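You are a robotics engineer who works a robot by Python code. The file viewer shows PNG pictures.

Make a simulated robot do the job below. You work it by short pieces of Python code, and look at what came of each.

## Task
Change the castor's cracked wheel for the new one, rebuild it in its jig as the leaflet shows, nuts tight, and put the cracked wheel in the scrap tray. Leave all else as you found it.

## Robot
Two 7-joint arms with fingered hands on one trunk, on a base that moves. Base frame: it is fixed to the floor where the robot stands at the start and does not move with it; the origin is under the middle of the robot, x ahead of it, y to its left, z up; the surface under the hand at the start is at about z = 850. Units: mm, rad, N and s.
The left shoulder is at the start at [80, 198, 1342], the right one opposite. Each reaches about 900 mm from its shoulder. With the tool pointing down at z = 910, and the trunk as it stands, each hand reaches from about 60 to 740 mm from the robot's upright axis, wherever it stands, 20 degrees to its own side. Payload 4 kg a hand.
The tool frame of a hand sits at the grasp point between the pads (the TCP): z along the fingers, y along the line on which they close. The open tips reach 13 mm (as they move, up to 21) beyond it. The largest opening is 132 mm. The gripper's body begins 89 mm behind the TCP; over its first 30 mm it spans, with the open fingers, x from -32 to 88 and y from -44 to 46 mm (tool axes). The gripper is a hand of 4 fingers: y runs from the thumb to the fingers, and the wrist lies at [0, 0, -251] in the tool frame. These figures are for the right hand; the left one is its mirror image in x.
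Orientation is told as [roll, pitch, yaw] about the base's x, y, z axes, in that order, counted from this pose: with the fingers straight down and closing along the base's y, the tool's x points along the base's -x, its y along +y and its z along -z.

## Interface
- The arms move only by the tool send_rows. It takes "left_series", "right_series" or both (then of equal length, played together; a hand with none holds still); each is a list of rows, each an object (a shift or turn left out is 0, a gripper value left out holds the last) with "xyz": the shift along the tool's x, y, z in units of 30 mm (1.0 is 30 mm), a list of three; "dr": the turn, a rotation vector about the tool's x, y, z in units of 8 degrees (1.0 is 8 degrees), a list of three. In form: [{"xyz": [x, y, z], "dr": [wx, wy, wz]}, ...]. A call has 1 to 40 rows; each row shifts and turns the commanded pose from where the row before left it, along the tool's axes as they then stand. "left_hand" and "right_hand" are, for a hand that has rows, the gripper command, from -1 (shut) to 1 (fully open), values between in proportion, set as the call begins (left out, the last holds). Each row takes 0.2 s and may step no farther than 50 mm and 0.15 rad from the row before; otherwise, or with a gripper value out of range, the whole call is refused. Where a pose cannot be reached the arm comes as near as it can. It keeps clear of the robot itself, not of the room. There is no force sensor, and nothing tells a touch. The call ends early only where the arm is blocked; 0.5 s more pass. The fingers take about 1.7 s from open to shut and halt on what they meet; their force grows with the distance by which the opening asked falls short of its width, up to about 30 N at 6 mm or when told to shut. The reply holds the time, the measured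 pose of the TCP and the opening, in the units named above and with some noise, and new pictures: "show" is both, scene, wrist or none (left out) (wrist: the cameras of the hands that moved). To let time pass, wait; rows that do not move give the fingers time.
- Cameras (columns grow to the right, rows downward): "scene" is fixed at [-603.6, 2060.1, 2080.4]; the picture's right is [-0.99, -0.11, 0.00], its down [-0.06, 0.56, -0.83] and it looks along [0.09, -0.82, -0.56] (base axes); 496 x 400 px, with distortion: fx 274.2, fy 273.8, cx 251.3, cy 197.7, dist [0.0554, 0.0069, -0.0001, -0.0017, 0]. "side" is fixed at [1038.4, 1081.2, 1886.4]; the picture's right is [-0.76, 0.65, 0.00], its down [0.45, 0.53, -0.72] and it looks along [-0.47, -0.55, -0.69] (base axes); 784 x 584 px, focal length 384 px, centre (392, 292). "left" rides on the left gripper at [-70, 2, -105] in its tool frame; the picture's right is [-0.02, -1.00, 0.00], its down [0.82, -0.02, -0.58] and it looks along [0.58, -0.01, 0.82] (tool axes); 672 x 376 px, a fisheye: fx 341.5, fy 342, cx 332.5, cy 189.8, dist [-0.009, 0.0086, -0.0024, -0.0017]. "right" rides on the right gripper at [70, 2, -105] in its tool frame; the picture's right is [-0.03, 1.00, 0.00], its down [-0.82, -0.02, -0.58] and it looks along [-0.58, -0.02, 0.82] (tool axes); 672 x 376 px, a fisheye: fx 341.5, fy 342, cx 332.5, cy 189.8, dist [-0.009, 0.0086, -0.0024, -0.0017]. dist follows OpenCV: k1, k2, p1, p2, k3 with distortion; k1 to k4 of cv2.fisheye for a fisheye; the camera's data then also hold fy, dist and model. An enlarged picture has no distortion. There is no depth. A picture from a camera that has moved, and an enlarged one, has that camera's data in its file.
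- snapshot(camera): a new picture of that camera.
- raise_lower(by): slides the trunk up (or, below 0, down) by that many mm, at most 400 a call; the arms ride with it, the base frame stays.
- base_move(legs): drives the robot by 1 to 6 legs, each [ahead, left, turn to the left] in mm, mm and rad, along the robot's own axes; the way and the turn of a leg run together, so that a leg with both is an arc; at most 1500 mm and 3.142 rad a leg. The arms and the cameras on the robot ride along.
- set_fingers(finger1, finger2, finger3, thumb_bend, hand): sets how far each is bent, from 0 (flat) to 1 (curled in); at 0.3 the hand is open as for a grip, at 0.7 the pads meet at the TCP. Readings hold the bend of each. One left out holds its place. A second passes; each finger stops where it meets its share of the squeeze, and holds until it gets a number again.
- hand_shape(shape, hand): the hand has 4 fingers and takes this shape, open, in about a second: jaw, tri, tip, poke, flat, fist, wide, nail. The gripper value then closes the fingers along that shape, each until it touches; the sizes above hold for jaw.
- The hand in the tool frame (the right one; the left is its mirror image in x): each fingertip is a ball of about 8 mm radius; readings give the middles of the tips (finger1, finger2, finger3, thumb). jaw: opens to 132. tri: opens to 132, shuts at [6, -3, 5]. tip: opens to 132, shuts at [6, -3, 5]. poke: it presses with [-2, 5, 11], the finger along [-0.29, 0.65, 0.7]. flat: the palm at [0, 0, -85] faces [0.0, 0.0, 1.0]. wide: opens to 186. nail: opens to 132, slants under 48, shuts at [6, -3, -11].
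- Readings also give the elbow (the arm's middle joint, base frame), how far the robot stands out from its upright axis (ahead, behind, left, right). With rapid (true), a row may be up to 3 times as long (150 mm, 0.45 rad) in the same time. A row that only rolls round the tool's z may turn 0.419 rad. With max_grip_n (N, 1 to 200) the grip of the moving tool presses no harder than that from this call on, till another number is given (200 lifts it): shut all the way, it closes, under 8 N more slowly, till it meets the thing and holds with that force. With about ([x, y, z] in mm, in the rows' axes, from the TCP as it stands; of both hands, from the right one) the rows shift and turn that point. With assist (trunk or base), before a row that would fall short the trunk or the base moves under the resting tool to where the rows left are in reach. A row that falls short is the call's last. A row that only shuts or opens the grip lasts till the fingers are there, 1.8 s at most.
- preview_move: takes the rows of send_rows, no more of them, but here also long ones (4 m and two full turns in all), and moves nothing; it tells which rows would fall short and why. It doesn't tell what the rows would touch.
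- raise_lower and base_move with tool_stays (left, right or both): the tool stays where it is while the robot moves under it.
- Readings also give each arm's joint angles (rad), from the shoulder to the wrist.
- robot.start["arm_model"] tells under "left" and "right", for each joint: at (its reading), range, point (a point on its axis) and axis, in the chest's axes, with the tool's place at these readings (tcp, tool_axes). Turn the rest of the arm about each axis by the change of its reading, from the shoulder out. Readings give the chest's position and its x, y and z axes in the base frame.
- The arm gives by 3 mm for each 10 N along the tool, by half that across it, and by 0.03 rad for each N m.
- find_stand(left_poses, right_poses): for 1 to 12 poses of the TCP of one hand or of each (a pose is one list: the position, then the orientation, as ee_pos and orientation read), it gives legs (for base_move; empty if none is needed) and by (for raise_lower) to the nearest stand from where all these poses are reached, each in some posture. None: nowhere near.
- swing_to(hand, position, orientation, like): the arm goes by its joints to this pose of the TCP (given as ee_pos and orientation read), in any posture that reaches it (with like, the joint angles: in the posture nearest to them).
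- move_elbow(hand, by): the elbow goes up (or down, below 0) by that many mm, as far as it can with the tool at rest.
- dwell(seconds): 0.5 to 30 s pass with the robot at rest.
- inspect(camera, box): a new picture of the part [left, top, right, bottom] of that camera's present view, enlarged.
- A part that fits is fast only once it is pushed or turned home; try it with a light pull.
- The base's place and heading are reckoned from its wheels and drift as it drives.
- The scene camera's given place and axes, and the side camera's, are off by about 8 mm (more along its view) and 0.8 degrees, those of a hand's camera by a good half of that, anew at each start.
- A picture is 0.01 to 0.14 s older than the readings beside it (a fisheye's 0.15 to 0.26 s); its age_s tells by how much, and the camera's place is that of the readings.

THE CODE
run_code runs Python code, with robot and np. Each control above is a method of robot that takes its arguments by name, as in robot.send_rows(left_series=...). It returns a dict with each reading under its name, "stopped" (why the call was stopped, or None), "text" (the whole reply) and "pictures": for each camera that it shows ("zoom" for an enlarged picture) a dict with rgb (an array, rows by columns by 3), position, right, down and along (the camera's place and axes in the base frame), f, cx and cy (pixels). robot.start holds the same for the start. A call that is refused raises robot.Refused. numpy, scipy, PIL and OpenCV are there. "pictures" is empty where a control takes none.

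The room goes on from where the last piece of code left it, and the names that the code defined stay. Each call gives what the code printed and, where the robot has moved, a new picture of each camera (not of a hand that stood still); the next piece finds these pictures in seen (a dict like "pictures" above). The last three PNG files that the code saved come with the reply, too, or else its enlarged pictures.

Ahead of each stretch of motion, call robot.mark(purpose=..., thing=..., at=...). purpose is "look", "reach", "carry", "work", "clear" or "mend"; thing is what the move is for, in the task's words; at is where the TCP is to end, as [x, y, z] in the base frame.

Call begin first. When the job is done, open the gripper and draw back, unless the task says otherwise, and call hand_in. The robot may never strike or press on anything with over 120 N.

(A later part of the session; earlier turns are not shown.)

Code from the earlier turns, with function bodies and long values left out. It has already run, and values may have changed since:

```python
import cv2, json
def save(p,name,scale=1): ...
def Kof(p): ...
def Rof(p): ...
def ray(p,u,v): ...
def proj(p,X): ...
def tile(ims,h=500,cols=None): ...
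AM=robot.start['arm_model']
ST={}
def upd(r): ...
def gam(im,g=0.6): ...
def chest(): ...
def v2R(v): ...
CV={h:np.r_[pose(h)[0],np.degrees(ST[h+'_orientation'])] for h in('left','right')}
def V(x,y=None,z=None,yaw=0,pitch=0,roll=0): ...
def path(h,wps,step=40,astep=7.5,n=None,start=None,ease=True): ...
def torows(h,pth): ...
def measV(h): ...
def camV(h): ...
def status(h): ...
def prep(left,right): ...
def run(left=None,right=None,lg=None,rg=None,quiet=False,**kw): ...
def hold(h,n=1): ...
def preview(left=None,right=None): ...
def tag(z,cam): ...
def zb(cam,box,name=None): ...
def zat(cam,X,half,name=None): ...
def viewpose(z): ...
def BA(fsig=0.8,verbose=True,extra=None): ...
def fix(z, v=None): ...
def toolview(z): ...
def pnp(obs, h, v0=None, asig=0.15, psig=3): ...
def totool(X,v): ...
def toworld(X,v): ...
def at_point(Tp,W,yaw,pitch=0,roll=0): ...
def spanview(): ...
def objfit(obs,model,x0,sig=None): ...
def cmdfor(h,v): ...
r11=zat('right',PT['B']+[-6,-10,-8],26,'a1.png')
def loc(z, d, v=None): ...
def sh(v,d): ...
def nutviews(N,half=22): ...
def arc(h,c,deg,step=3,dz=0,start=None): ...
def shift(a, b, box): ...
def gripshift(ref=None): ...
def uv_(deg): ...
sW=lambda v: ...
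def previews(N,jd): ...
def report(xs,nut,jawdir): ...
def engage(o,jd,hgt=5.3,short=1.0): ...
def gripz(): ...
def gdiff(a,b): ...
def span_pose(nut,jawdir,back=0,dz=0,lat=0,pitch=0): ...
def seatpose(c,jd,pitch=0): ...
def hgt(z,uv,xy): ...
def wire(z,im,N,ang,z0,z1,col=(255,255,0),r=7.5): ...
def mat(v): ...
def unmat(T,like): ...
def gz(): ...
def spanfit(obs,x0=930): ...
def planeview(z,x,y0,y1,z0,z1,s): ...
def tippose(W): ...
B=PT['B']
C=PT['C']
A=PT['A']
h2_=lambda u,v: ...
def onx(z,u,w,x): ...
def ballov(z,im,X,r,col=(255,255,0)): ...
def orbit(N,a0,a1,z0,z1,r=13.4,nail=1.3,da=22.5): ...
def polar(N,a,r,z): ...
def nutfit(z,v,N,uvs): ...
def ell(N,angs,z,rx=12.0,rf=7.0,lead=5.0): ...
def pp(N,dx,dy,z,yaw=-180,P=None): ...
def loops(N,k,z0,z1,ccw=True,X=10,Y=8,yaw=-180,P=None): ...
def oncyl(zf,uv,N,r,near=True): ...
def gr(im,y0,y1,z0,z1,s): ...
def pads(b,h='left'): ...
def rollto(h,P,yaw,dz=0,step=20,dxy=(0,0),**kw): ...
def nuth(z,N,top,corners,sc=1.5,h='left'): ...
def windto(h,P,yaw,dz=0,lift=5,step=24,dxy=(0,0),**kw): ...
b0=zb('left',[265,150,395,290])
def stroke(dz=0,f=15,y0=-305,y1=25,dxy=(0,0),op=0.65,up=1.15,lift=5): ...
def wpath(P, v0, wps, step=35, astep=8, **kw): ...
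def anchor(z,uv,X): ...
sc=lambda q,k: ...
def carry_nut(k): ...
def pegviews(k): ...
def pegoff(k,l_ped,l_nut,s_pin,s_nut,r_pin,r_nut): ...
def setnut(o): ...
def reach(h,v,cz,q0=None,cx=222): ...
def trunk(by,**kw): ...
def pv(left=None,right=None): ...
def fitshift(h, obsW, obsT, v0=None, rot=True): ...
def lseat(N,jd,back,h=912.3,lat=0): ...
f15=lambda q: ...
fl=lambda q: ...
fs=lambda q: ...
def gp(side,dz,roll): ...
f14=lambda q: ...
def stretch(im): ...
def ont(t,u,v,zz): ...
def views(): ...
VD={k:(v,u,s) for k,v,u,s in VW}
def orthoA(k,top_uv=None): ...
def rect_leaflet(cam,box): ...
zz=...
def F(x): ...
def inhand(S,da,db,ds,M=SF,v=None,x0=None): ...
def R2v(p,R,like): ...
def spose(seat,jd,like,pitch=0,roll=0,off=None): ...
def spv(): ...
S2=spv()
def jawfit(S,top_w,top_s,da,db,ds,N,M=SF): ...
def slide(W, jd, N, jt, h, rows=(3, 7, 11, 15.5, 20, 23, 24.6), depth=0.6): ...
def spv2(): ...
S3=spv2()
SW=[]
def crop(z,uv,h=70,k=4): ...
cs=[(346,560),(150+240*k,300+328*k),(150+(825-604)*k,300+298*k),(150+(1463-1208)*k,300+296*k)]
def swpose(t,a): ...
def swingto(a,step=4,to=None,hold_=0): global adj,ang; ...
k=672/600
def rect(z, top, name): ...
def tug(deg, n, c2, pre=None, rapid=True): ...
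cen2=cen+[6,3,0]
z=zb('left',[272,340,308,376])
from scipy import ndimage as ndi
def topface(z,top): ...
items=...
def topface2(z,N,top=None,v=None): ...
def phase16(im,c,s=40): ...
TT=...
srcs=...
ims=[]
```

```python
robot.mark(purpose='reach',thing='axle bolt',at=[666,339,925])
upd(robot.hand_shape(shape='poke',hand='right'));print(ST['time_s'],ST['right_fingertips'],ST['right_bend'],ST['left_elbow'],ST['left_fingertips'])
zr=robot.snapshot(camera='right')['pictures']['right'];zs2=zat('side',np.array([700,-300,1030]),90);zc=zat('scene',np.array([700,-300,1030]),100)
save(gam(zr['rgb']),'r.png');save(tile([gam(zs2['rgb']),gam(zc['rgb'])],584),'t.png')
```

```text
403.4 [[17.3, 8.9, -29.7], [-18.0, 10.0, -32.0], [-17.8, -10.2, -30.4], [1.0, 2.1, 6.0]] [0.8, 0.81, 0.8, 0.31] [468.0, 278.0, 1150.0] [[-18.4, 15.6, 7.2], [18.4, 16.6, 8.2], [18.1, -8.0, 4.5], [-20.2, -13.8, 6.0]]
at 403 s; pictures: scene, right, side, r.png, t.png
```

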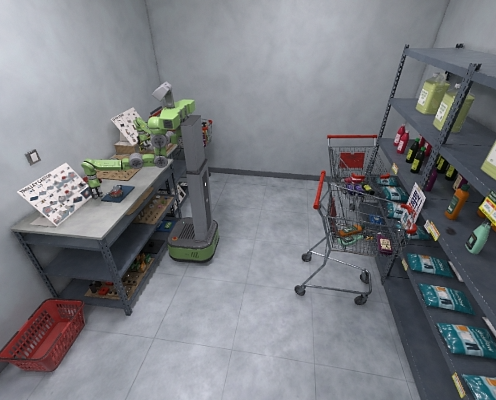

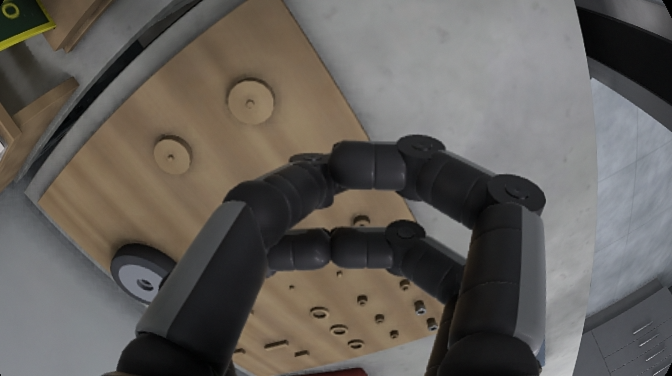

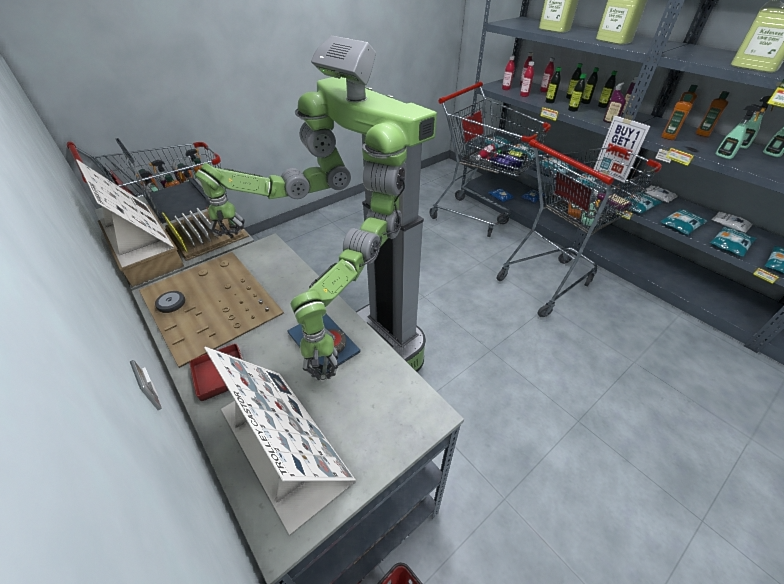

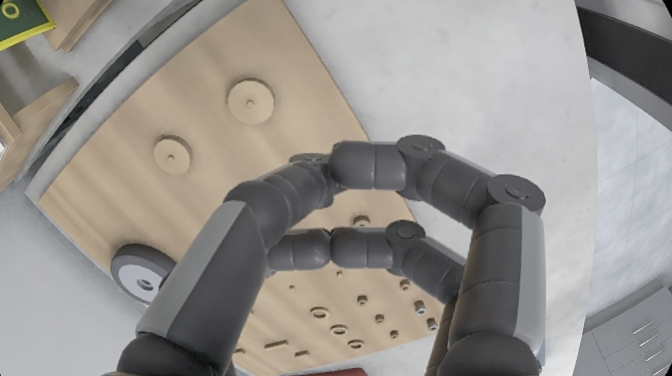

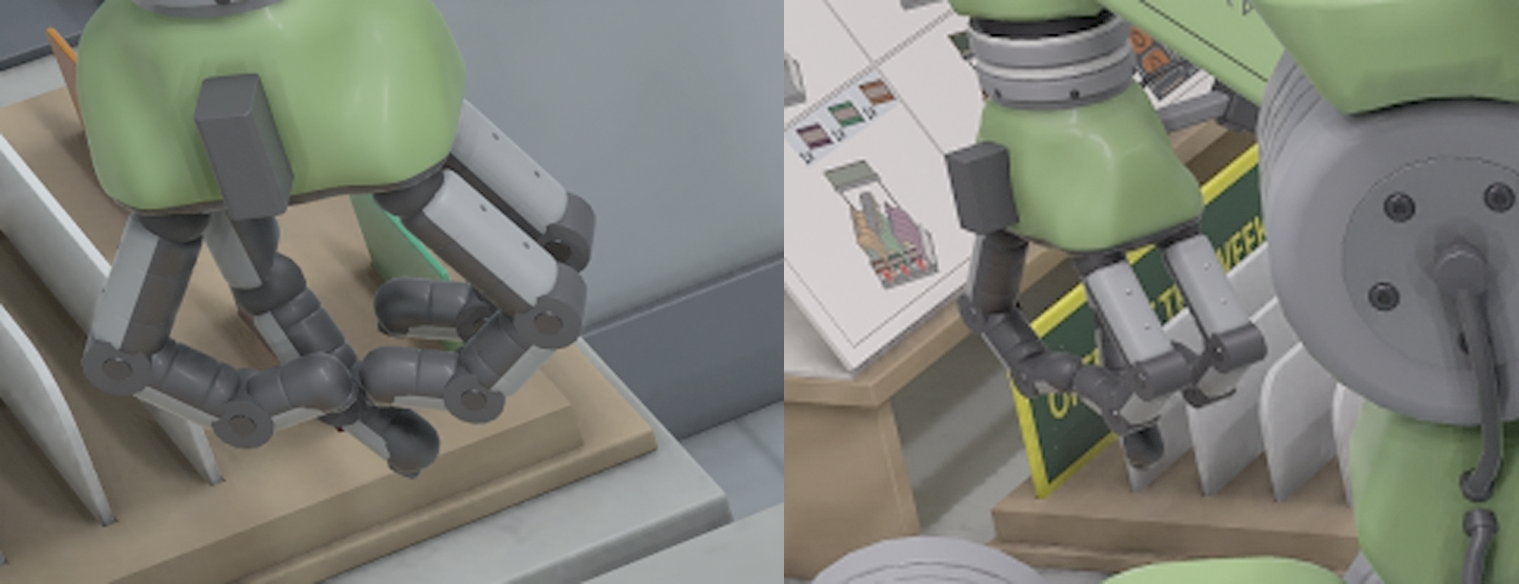

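```python
def leanR(n,az):
    n=np.array(n,float);n/=np.linalg.norm(n);h=np.array([0,0,-1.]);h=h-(h@n)*n;h/=np.linalg.norm(h)
    Tm=np.c_[n,h,np.cross(n,h)];dn=np.array([0,0,-1.]);hw=uv_(az);return np.c_[dn,hw,np.cross(dn,hw)]@Tm.T
nP=np.array([-0.47,0.32,0.82]);nP/=np.linalg.norm(nP)
TH=np.array([1,2.1,6.]);
for az in (270,280,290,300):
    R=leanR(nP,az);v=R2v(A+[0,0,8]-R@TH,R,CV['right'])
    e,q=reach('right',v,1305);print(az,v.round(1),e,q,'wrist',toworld([0,0,-251],v).round(),'cam',toworld([80,2,-105],v).round(),[toworld(p_,v).round() for p_ in ([-18,32,-25],[-18,58,-45])])
R=leanR(nP,288);hv=R2v(A+[0,0,8+25]-R@TH,R,CV['right'])
pr=path('right',[V(710,-120,1010,(60*.6+hv[5]*.4),hv[4]*.4,hv[3]*.4),V(700,150,1000,hv[5],hv[4],hv[3]),sh(hv,[6,-35,18]),hv],step=45);print(len(pr));pv(right=pr)
```

```text
270 [664.2 336.3 933.2 -21.3  28.1 230.4] 30.0 [-0.86  0.77 -0.21  1.45  2.83  1.9  -2.21] wrist [ 664.  193. 1139.] cam [ 711.  330. 1057.] [array([680., 295., 935.]), array([702., 272., 943.])]
280 [ 664.8  336.   933.2  -21.3   28.1 -119.6] 159.8 [-0.71  0.88 -0.21  1.49  2.34  2.83  2.97] wrist [ 690.  195. 1139.] cam [ 712.  338. 1057.] [array([688., 298., 935.]), array([713., 279., 943.])]
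290 [ 665.4  335.7  933.2  -21.3   28.1 -109.6] 134.5 [-0.71  0.91 -0.21  1.38  2.52  2.7   2.97] wrist [ 714.  201. 1139.] cam [ 711.  346. 1057.] [array([695., 303., 935.]), array([723., 288., 943.])]
300 [666.  335.6 933.2 -21.3  28.1 -99.6] 97.7 [-0.69  1.   -0.21  1.08  2.83  2.36  2.97] wrist [ 738.  212. 1139.] cam [ 710.  353. 1057.] [array([701., 308., 935.]), array([731., 298., 943.])]
30
right hand would fall short: row 6, 7, 8, 9, 10, 11, 12, 13, 14, 15, 16, 17, 18, 19, 20, 21, 22, 23, 24, 25, 28 (row 6: joint 3, 6 at its end (1 is at the shoulder); short by 19.0 mm and 0.122 rad; another posture of the arm reaches the last pose; with assist the robot looks for a place from which the rows are in reach)
at 403 s; pictures: scene, side
```

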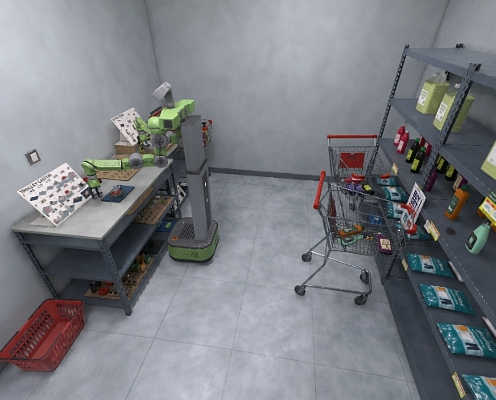

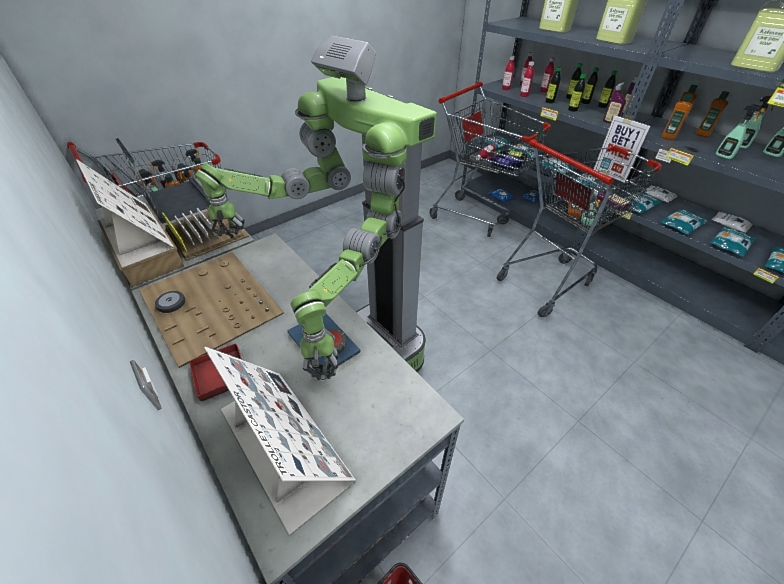

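```python
def reachm(h,v,cz,seeds):
    out=[reach(h,v,cz,s_) for s_ in seeds];return min(out,key=lambda a:(a[0]>0.5,a[0] if a[0]>.5 else np.abs(a[1]-seeds[0]).sum()))
q=np.array(ST['right_joint angles']);print(q)
seeds=[q,np.array([-.8,.5,.6,.8,2.2,2.2,-2.4]),np.array([-.8,.8,.3,.8,2.6,1.9,-2.2]),np.array([-.8,.3,1.2,.3,2.4,2.0,-1.])]
for nn in ([-0.47,0.32,0.82],[-0.3,0.42,0.85],[0.0,0.5,0.87],[0.4,0.35,0.85]):
  for az in (260,275,290):
    R=leanR(nn,az);v=R2v(A+[0,0,8]-R@TH,R,V(0,0,0,170))
    e,q_=reachm('right',v,1305,seeds);print(nn,az,v[3:].round(),e,q_,'wrist',toworld([0,0,-251],v).round())
```

```text
[ 0.25 -0.33  1.69  0.66  2.01  2.68 -0.86]
[-0.47, 0.32, 0.82] 260 [-21.  28. 220.] 13.9 [-0.88  0.73 -0.21  1.49  2.83  1.79 -2.  ] wrist [ 639.  196. 1139.]
[-0.47, 0.32, 0.82] 275 [-21.  28. 235.] 36.6 [-0.85  0.8  -0.21  1.42  2.83  1.95 -2.33] wrist [ 677.  194. 1139.]
[-0.47, 0.32, 0.82] 290 [-21.  28. 250.] 50.1 [-0.81  0.88 -0.21  1.29  2.83  2.1  -2.68] wrist [ 714.  201. 1139.]
[-0.3, 0.42, 0.85] 260 [-26.  18. 201.] 2.0 [-0.87  0.77 -0.21  1.42  2.83  1.81 -1.67] wrist [ 641.  209. 1148.]
[-0.3, 0.42, 0.85] 275 [-26.  18. 216.] 22.8 [-0.85  0.83 -0.21  1.35  2.83  1.95 -1.99] wrist [ 676.  207. 1148.]
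[-0.3, 0.42, 0.85] 290 [-26.  18. 231.] 35.8 [-0.82  0.91 -0.21  1.22  2.83  2.07 -2.32] wrist [ 710.  214. 1148.]
[0.0, 0.5, 0.87] 260 [-30.   0. 170.] 0.0 [-0.87  0.63  0.13  1.19  2.83  1.8  -1.05] wrist [ 644.  215. 1152.]
[0.0, 0.5, 0.87] 275 [-30.   0. 185.] 17.7 [-0.85  0.85 -0.21  1.31  2.83  1.94 -1.37] wrist [ 676.  214. 1152.]
[0.0, 0.5, 0.87] 290 [-30.   0. 200.] 30.6 [-0.82  0.93 -0.21  1.19  2.83  2.05 -1.69] wrist [ 709.  221. 1152.]
[0.4, 0.35, 0.85] 260 [-22. -24. 126.] 5.3 [-0.87  0.77 -0.21  1.43  2.83  1.81 -0.19] wrist [ 644.  207. 1147.]
[0.4, 0.35, 0.85] 275 [-22. -24. 141.] 26.6 [-0.85  0.83 -0.21  1.35  2.83  1.95 -0.51] wrist [ 679.  206. 1147.]
[0.4, 0.35, 0.85] 290 [-22. -24. 156.] 40.0 [-0.82  0.92 -0.21  1.23  2.83  2.07 -0.85] wrist [ 713.  213. 1147.]
at 403 s; pictures: none, as the robot has not moved
```

```python
KN=[((sx*18,32,-25),11) for sx in (1,-1)]+[((sx*18,45,-35),10) for sx in (1,-1)]+[((sx*18,58,-45),13) for sx in (1,-1)]
def clear(v):
    m=99
    for p_,r_ in KN:
        w=toworld(p_,v);m=min(m,w[2]-r_-906.4)
        for N in (B,C): m=min(m,np.hypot(max(0,np.linalg.norm(w[:2]-N[:2])-4),max(0,w[2]-N[2]))-r_)
    return m
res=[]
for nx in (-.45,-.3,-.15,0,.15,.3):
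  for ny in (.35,.45,.55,.62):
    nz=np.sqrt(1-nx*nx-ny*ny)
    for az in (245,252,260):
        R=leanR([nx,ny,nz],az);v=R2v(A+[0,0,6]-R@TH,R,V(0,0,0,170));w=toworld([0,0,-251],v)
        dpl=-(w[:2]-[300,198])@uv_(19.6+90)[:2]
        if dpl<112 or clear(v)<7: continue
        e,q_=reach('right',v,1305,seeds[2]);res.append((e,nx,ny,az,dpl,clear(v),v,q_))
        print(nx,ny,az,'lean',round(np.degrees(np.arccos(nz))),'plane',round(dpl),'clr',round(clear(v),1),'col',round(np.array([nx,ny,nz])@[-.17,.37,.91],2),e,q_,toworld([80,2,-105],v).round())
```

```text
-0.3 0.55 252 lean 39 plane 115 clr 7.1 col 0.96 11.4 [-0.9   0.65 -0.21  1.57  2.83  1.66 -1.32] [ 720.  280. 1036.]
-0.15 0.55 260 lean 35 plane 115 clr 8.4 col 0.98 14.7 [-0.88  0.73 -0.21  1.48  2.83  1.79 -1.29] [ 733.  281. 1029.]
0.15 0.62 252 lean 40 plane 118 clr 8.7 col 0.9 14.3 [-0.9   0.64 -0.21  1.58  2.83  1.65 -0.58] [ 713.  235. 1000.]
0.3 0.55 252 lean 39 plane 116 clr 10.6 col 0.86 11.9 [-0.9   0.66 -0.21  1.57  2.83  1.66 -0.32] [702. 224. 989.]
0.3 0.55 260 lean 39 plane 128 clr 10.6 col 0.86 29.1 [-0.89  0.69 -0.21  1.55  2.83  1.76 -0.49] [718. 230. 989.]
at 403 s; pictures: none, as the robot has not moved
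```

```python
print(AM['right']['range'])
for nn,az in (([0.3,0.55,0.78],252),([-0.3,0.55,0.78],252),([0.3,0.55,0.78],262),([0.3,0.5,0.81],280)):
    R=leanR(nn,az);v=R2v(A+[0,0,6]-R@TH,R,V(0,0,0,170))
    for cz in (1200,1250,1305,1360):
        print(nn,az,cz,reach('right',v,cz,seeds[2]),reach('right',v,cz,np.array([-.7,.3,.9,.5,0.3,-1.9,-1.5])),reach('right',v,cz,np.array([-.7,.3,.9,.5,-2.3,2.0,-1.5]))[0])
for cz in (1200,1250,1305,1360,1400):
    print(cz,[reach('left',arc('left',cen2,d,999)[-1],cz) for d in (-37,5)])
```

```text
[[-1.8675, 1.8675], [-1.15192, 2.16421], [-0.45379, 1.65806], [0.03491, 2.56563], [-2.86234, 2.86234], [-2.86234, 2.86234], [-3.00197, 3.00197]]
[0.3, 0.55, 0.78] 252 1200 (np.float64(0.0), array([-0.88,  0.5 ,  0.38,  1.33,  2.76,  1.91, -0.42])) (np.float64(0.0), array([-0.88,  0.26,  0.96,  0.84,  0.76, -1.71, -2.45])) 80.4
[0.3, 0.55, 0.78] 252 1250 (np.float64(0.0), array([-0.88,  0.46,  0.31,  1.33,  2.83,  1.76, -0.37])) (np.float64(0.0), array([-0.88,  0.22,  0.89,  0.85,  0.71, -1.58, -2.53])) 67.6
[0.3, 0.55, 0.78] 252 1305 (np.float64(11.8), array([-0.9 ,  0.66, -0.21,  1.57,  2.83,  1.66, -0.32])) (np.float64(0.0), array([-0.88,  0.2 ,  0.8 ,  0.83,  0.66, -1.43, -2.62])) 53.3
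[0.3, 0.55, 0.78] 252 1360 (np.float64(27.9), array([-0.93,  0.61, -0.21,  1.48,  2.83,  1.51, -0.24])) (np.float64(0.0), array([-0.88,  0.22,  0.69,  0.79,  0.62, -1.27, -2.72])) 38.7
[-0.3, 0.55, 0.78] 252 1200 (np.float64(0.0), array([-0.88,  0.47,  0.43,  1.3 ,  2.76,  1.9 , -1.41])) (np.float64(52.4), array([-0.92,  0.82, -0.21,  1.76,  1.  , -2.26, -2.97])) 80.4
[-0.3, 0.55, 0.78] 252 1250 (np.float64(0.0), array([-0.88,  0.44,  0.34,  1.32,  2.83,  1.76, -1.37])) (np.float64(75.3), array([-0.94,  0.76, -0.21,  1.75,  0.91, -2.18, -2.97])) 67.6
[-0.3, 0.55, 0.78] 252 1305 (np.float64(11.4), array([-0.9 ,  0.65, -0.21,  1.57,  2.83,  1.66, -1.32])) (np.float64(99.7), array([-0.98,  0.69, -0.21,  1.71,  0.77, -2.05, -2.97])) 53.4
[-0.3, 0.55, 0.78] 252 1360 (np.float64(27.5), array([-0.93,  0.61, -0.21,  1.49,  2.83,  1.51, -1.24])) (np.float64(120.8), array([-1.05,  0.63, -0.21,  1.61,  0.54, -1.81, -2.97])) 38.8
[0.3, 0.55, 0.78] 262 1200 (np.float64(1.0), array([-0.83,  0.82, -0.21,  1.62,  2.83,  2.01, -0.63])) (np.float64(0.0), array([-0.83,  0.33,  0.91,  0.8 ,  0.91, -1.77, -2.62])) 66.1
[0.3, 0.55, 0.78] 262 1250 (np.float64(15.9), array([-0.85,  0.76, -0.21,  1.59,  2.83,  1.91, -0.59])) (np.float64(0.0), array([-0.83,  0.29,  0.84,  0.81,  0.86, -1.64, -2.71])) 53.0
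[0.3, 0.55, 0.78] 262 1305 (np.float64(33.0), array([-0.88,  0.7 , -0.21,  1.54,  2.83,  1.78, -0.53])) (np.float64(0.0), array([-0.83,  0.28,  0.75,  0.8 ,  0.82, -1.5 , -2.82])) 38.3
[0.3, 0.55, 0.78] 262 1360 (np.float64(50.3), array([-0.91,  0.65, -0.21,  1.47,  2.83,  1.63, -0.46])) (np.float64(0.0), array([-0.83,  0.29,  0.63,  0.76,  0.78, -1.34, -2.93])) 22.9
[0.3, 0.5, 0.81] 280 1200 (np.float64(14.0), array([-0.8 ,  0.95, -0.21,  1.42,  2.83,  2.2 , -0.99])) (np.float64(0.0), array([-0.78,  0.55,  0.78,  0.64,  1.12, -1.92, -2.84])) 67.4
[0.3, 0.5, 0.81] 280 1250 (np.float64(29.4), array([-0.81,  0.88, -0.21,  1.42,  2.83,  2.11, -0.97])) (np.float64(0.0), array([-0.78,  0.51,  0.7 ,  0.66,  1.07, -1.81, -2.94])) 54.3
[0.3, 0.5, 0.81] 280 1305 (np.float64(47.7), array([-0.84,  0.82, -0.21,  1.39,  2.83,  2.  , -0.92])) (np.float64(0.0), array([-0.78,  0.63,  0.23,  0.98,  1.05, -1.77, -2.97])) 38.9
[0.3, 0.5, 0.81] 280 1360 (np.float64(67.0), array([-0.86,  0.77, -0.21,  1.34,  2.83,  1.87, -0.87])) (np.float64(20.2), array([-0.8 ,  0.78, -0.21,  1.22,  0.99, -1.7 , -2.97])) 21.8
1200 [(np.float64(0.0), array([ 0.31,  0.24,  1.45,  0.23,  0.81, -2.3 ,  2.37])), (np.float64(0.0), array([ 0.46,  0.23,  1.54,  0.11,  0.74, -2.28,  2.93]))]
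1250 [(np.float64(0.0), array([ 0.31,  0.17,  1.37,  0.31,  0.73, -2.17,  2.29])), (np.float64(0.0), array([ 0.46,  0.15,  1.45,  0.2 ,  0.67, -2.16,  2.87]))]
1305 [(np.float64(0.0), array([ 0.31,  0.13,  1.26,  0.35,  0.64, -2.02,  2.21])), (np.float64(0.0), array([ 0.46,  0.11,  1.34,  0.26,  0.59, -2.02,  2.79]))]
1360 [(np.float64(0.0), array([ 0.31,  0.14,  1.14,  0.36,  0.56, -1.86,  2.13])), (np.float64(0.0), array([ 0.46,  0.12,  1.2 ,  0.29,  0.52, -1.87,  2.73]))]
1400 [(np.float64(0.0), array([ 0.31,  0.16,  1.03,  0.35,  0.51, -1.74,  2.08])), (np.float64(0.0), array([ 0.46,  0.14,  1.09,  0.29,  0.46, -1.76,  2.68]))]
at 403 s; pictures: none, as the robot has not moved
```

```python
def presspath(nn,az,hov=25):
    R=leanR(nn,az);hv=R2v(A+[0,0,8+hov]-R@TH,R,V(0,0,0,170));y0=CV['right'][5]
    return hv,path('right',[V(705,-130,985,y0*.55+hv[5]*.45,hv[4]*.45,hv[3]*.45),V(660,120,975,hv[5]-8,hv[4],hv[3]),sh(hv,[-12,-45,12]),hv],step=45)
for nn,az in (([0.3,0.55,0.78],240),([0.3,0.55,0.78],246),([-0.3,0.55,0.78],240),([-0.3,0.55,0.78],246),([0.,0.6,0.8],246)):
    hv,pr=presspath(nn,az);fin=sh(hv,[0,0,-32]);w=toworld([0,0,-251],fin)
    print(nn,az,hv.round(),len(pr),'plane',round(-(w[:2]-[300,198])@uv_(19.6+90)[:2]),'clr',round(clear(sh(hv,[0,0,-27])),1),reach('right',fin,1305,seeds[2]))
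    pl=[CV['left']]*(len(pr)+1-6)+arc('left',cen2,-37,6.2)
    pv(left=pl,right=pr+[fin])
```

```text
[0.3, 0.55, 0.78] 240 [666. 338. 959. -35. -17. 127.] 17 plane 93 clr 10.6 (np.float64(0.0), array([-0.94,  0.4 ,  0.26,  1.31,  2.76,  1.54, -0.05]))
right hand would fall short: row 17 (row 17: the arm would meet the other arm; short by 23.0 mm and 0.0 rad; another posture of the arm reaches the last pose; with assist the robot looks for a place from which the rows are in reach)
[0.3, 0.55, 0.78] 246 [666. 338. 959. -35. -17. 133.] 17 plane 105 clr 10.6 (np.float64(0.0), array([-0.91,  0.5 ,  0.06,  1.42,  2.83,  1.57, -0.19]))
every row is in reach
[-0.3, 0.55, 0.78] 240 [663. 338. 959. -35.  17. 173.] 22 plane 92 clr 7.1 (np.float64(0.0), array([-0.95,  0.38,  0.29,  1.29,  2.76,  1.53, -1.04]))
right hand would fall short: row 22 (row 22: the arm would meet the other arm; short by 18.0 mm and 0.0 rad; another posture of the arm reaches the last pose; with assist the robot looks for a place from which the rows are in reach)
[-0.3, 0.55, 0.78] 246 [664. 338. 959. -35.  17. 179.] 22 plane 104 clr 7.3 (np.float64(0.0), array([-0.91,  0.47,  0.11,  1.39,  2.83,  1.57, -1.19]))
every row is in reach
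[0.0, 0.6, 0.8] 246 [665. 338. 959. -37.   0. 156.] 20 plane 99 clr 8.2 (np.float64(0.0), array([-0.92,  0.42,  0.28,  1.25,  2.82,  1.58, -0.69]))
every row is in reach
at 403 s; pictures: scene, side
```

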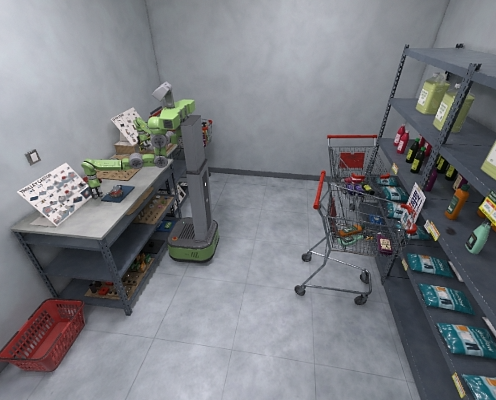

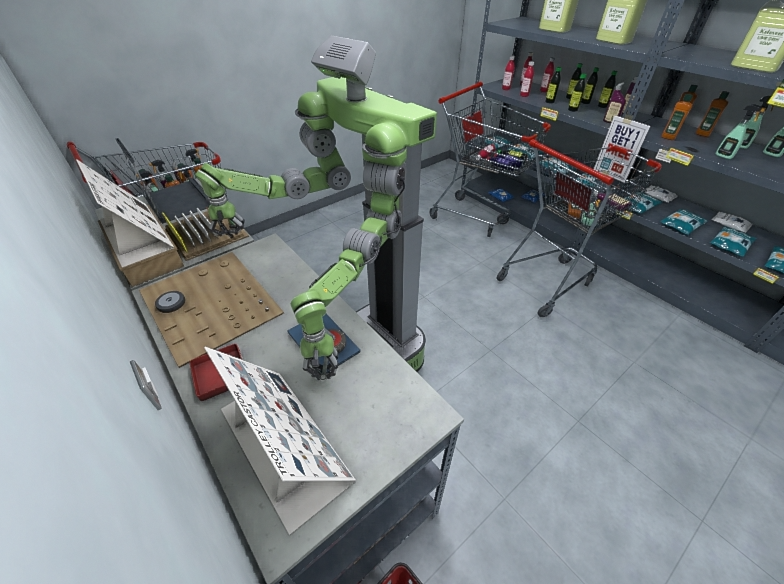

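```python
nP=np.array([-0.1,0.59,0.80]);nP/=np.linalg.norm(nP)
hv,pr=presspath(nP,247,16);print(hv,len(pr),clear(sh(hv,[0,0,-18])))
la=arc('left',cen2,-24,6.1);pl=[CV['left']]*(len(pr)-len(la))+la
if pv(left=pl,right=pr):
    robot.mark(purpose='reach',thing='axle bolt',at=list(hv[:3]))
    run(left=pl+[pl[-1]]*2,right=pr+[pr[-1]]*2);HA=69
    print(ST['right_fingertips'],ST['left_fingertips'])
    zr=zat('right',A+[0,0,5],30);zs2=zat('side',A+[0,0,8],25);s=spv2()
    save(tile([gam(zr['rgb']),gam(zs2['rgb'])],672),'t.png');save(tile([gam(s[0]['rgb']),gam(s[1]['rgb'])],672),'zl.png')
```

```text
[664.44 338.08 950.02 -36.41   5.74 164.73] 21 4.7627041753186035
every row is in reach
408.9 l cmd [789.3 394.  913.4   1.9  -5.7  29.2] err [-1.43 -2.72  0.81  0.13  0.1   0.49] camerr [-0.67 -3.85 -0.91  0.06  0.08  0.42] w 15.1 q [0.353, 0.112, 1.297, 0.339, 0.627, -2.03, 2.41] chestz 1305.9
408.9 r cmd [664.4 338.1 950.  -36.4   5.7 164.7] err [ 1.86  1.12  0.68 -0.2   0.16 -0.18] camerr [ 2.02  1.39  1.16 -0.22  0.05 -0.09] w 0.0 q [-0.916, 0.197, 0.855, 0.843, 2.861, 1.503, -0.859] chestz 1305.9
[[17.1, 11.2, -32.5], [-17.8, 10.4, -32.9], [-18.5, -11.3, -33.1], [0.0, 0.5, 5.9]] [[-17.5, 18.1, 6.8], [18.4, 16.6, 8.2], [17.6, -7.1, 5.1], [-20.0, -11.9, 5.8]]
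at 409 s; pictures: scene, right, left, side, t.png, zl.png
```

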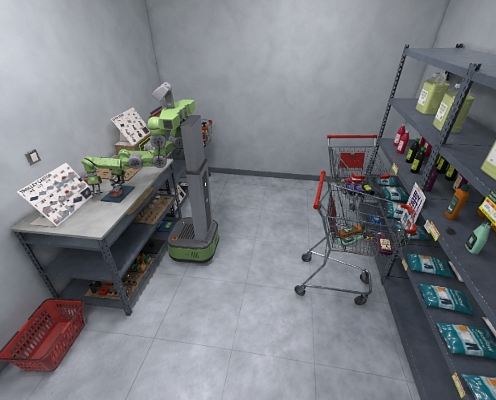

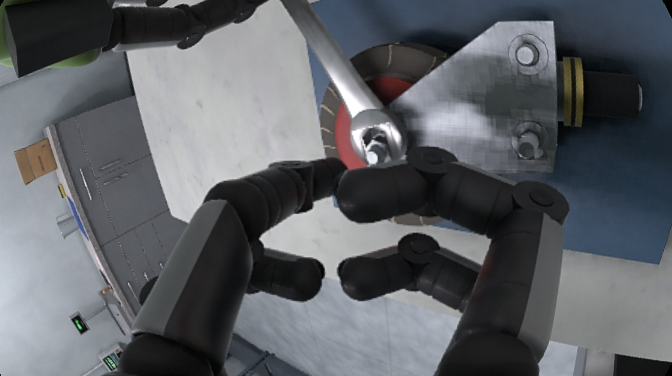

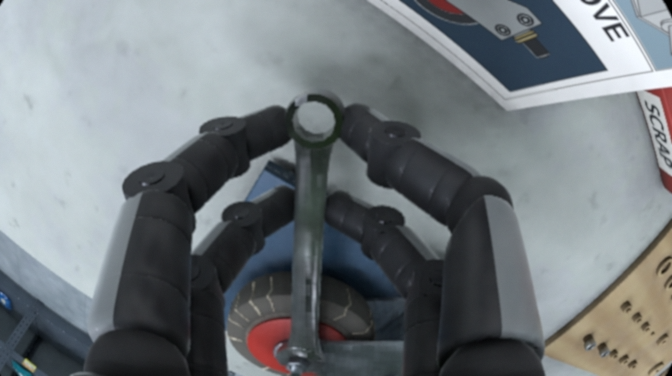

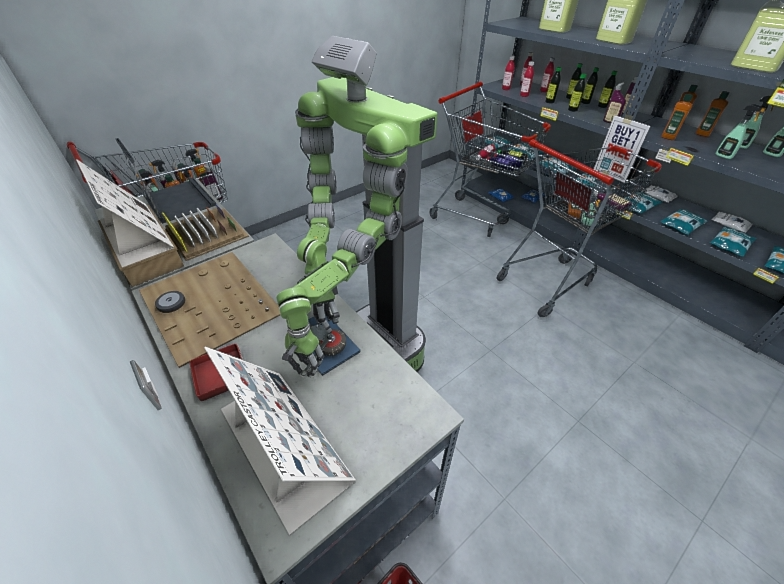

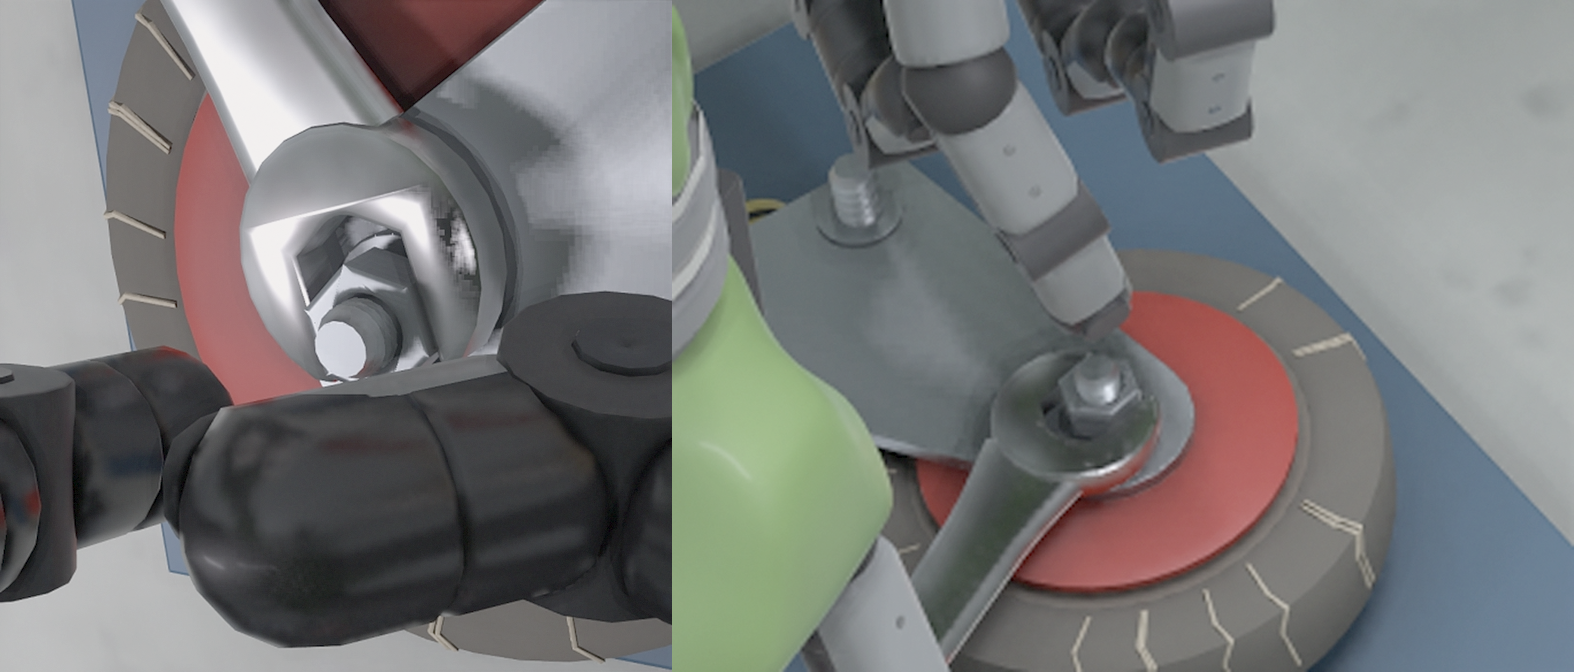

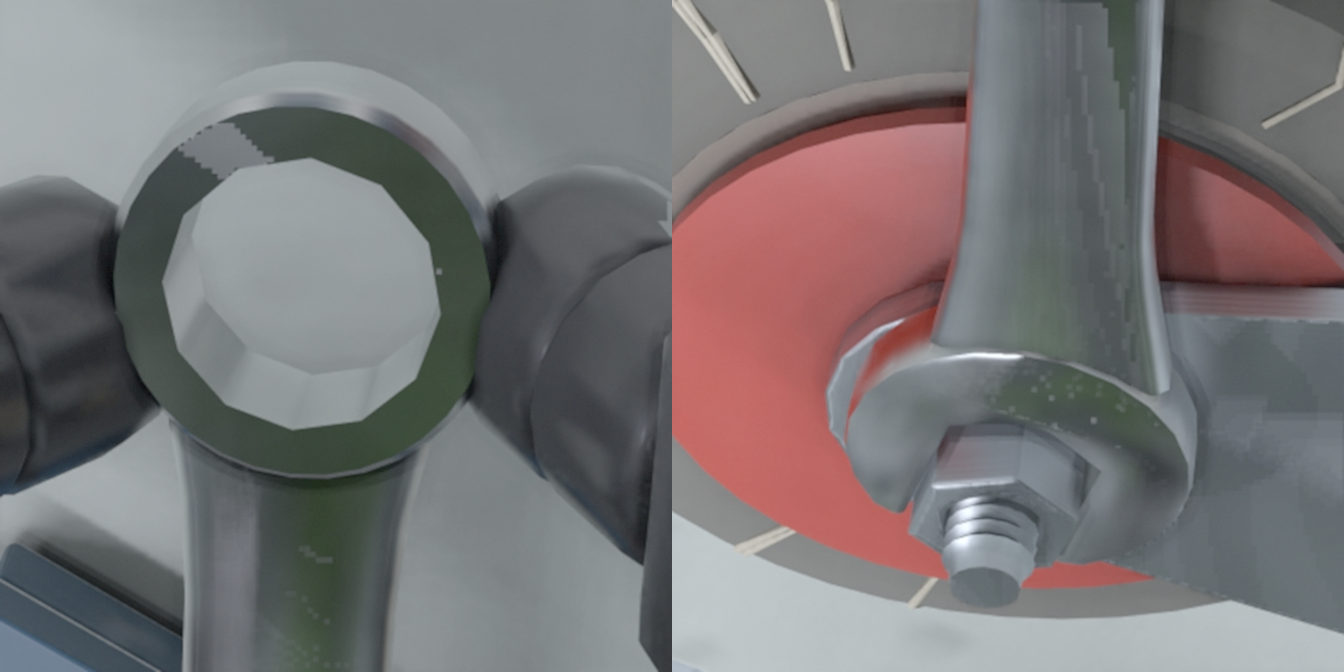

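```python
ZZ={nm:zat('right',N,9) for nm,N in (('A',A),('B',B),('C',C))}
save(tile([ZZ[n]['rgb'] for n in 'ABC'],672),'t.png');print([ZZ[n]['rgb'].shape for n in 'ABC'])
```

```text
[(672, 672, 3), (672, 672, 3), (672, 672, 3)]
at 409 s; pictures: none, as the robot has not moved
```

```python
save(tile([ZZ[n]['rgb'] for n in 'ABC'],660),'t3.png')
```

```text
at 409 s; pictures: t3.png
```

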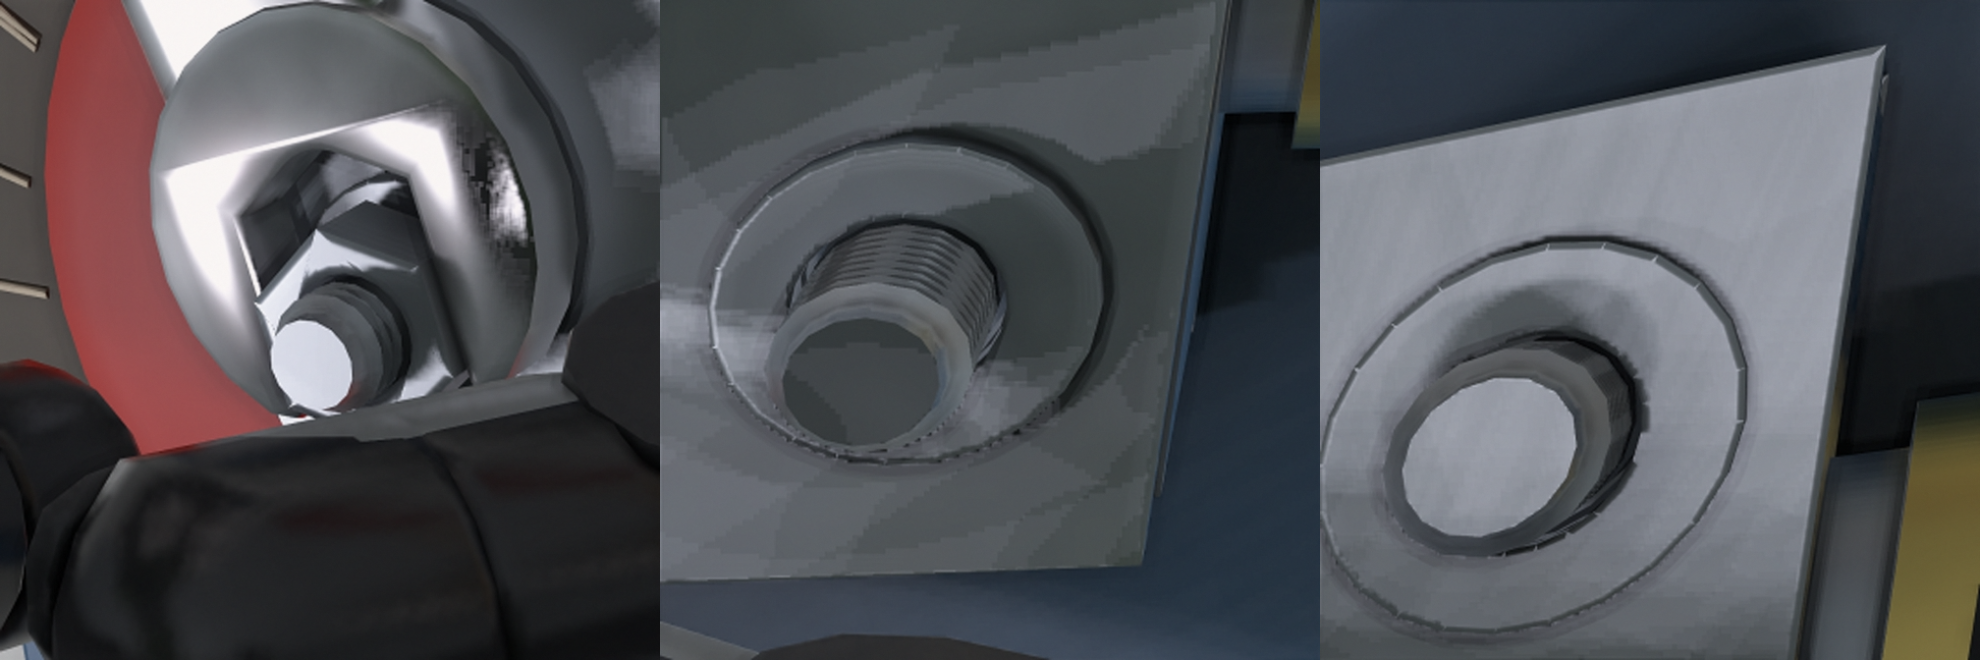

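```python
k2=672/660
tops={'A':(311*k2,364*k2),'B':((862-660)*k2,382*k2),'C':((1489-1320)*k2,457*k2)}
vR=pnp([(ZZ[n],{n:tops[n]}) for n in 'ABC'],'right')
for n,N in (('A',A),('B',B),('C',C)):
    zf=fix(ZZ[n],vR);print(n,phase16(topface2(zf,N,tops[n]),(240,240)))
print('thumb',toworld(ST['right_fingertips'][3],vR),toworld(TH,vR))
zf=anchor(zs2,((1096-672)*584/672,369*584/672),A);print(proj(zf,toworld([.5,1.3,6],vR))*672/584+[672,0])
```

```text
pnp [665.77 341.26 950.17 -36.6    5.85 164.38] d [ 1.33  3.18  0.15 -0.19  0.11 -0.34] res 0.135
A (np.float64(0.35), np.float64(6.0), array([238., 238.]))
B (np.float64(0.11), np.float64(19.8), array([231., 233.]))
C (np.float64(0.42), np.float64(20.6), array([239., 238.]))
thumb [667.1  344.12 945.16] [667.83 342.65 944.24]
  anchor side [ 0.5 -0.  -0.2]
[1087.68  294.25]
at 409 s; pictures: none, as the robot has not moved
```

```python
zf=fix(ZZ['A'],vR);d=ray(zf,*tops['A']);o=A-zf['position'];zf['position']=zf['position']+o-d*(o@d)
def planview(zf,N,z,half=22,s=22):
    O=np.r_[N[:2],z]+[-half,half,0];M=np.c_[np.array([1/s,0,0]),np.array([0,-1/s,0]),O-zf['position']]
    return cv2.warpPerspective(zf['rgb'],Kof(zf)@Rof(zf)@M,(2*half*s,2*half*s),flags=cv2.INTER_CUBIC|cv2.WARP_INVERSE_MAP)
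ims=[]
for z_ in (915.1,911.8):
    im=gam(planview(zf,A,z_,20,22)).copy()
    for a in range(6): 
        q=np.array([20,20])*22+7.5*22*np.array([np.cos(np.radians(60*a-1.7)),-np.sin(np.radians(60*a-1.7))]);cv2.circle(im,tuple(np.int32(q)),4,(255,255,0),-1)
    ims.append(im)
save(np.hstack(ims),'t.png')
```

```text
at 409 s; pictures: t.png
```

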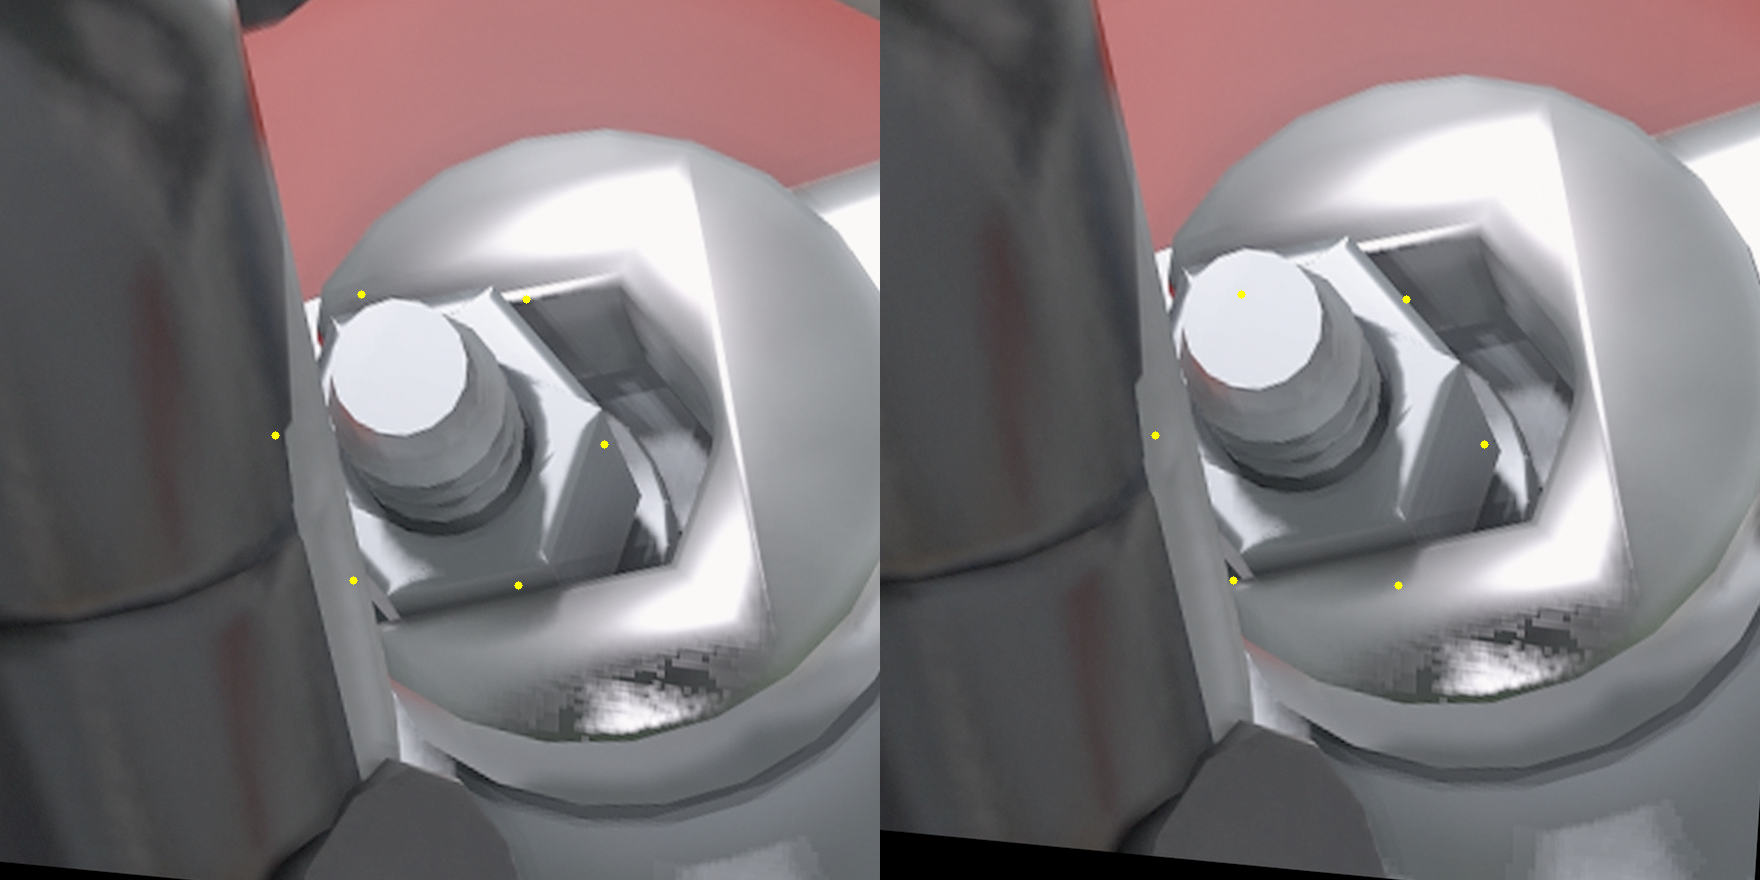

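```python
zl2=zb('left',[280,340,316,376]);zl2['cv']=CV['left'].copy()
save(gam(zl2['rgb']),'zl.png')
for nm,z_,tp in (('93',z,(325,493)),('93b',SW[-1][1][1],((833-600)*k,521*k)),('84',SW[4][1][1],((903-600)*k,513*k)),('69',s[1],(985-672,587))):
    zf=fix(z_,z_['cv']);im=topface2(zf,A,tp);print(nm,phase16(im,(240,240)))
ims=[rect(SW[3][1][1],((927-600)*k,511*k),'54 before'),rect(s[1],(985-672,587),'69 now')]
save(cv2.resize(np.hstack(ims),None,fx=1.5,fy=1.5),'t.png')
```

```text
93 (np.float64(0.47), np.float64(0.2), array([242., 235.]))
93b (np.float64(0.38), np.float64(0.7), array([233., 238.]))
84 (np.float64(0.31), np.float64(1.1), array([245., 236.]))
69 (np.float64(0.46), np.float64(6.6), array([236., 238.]))
at 409 s; pictures: zl.png, t.png
```

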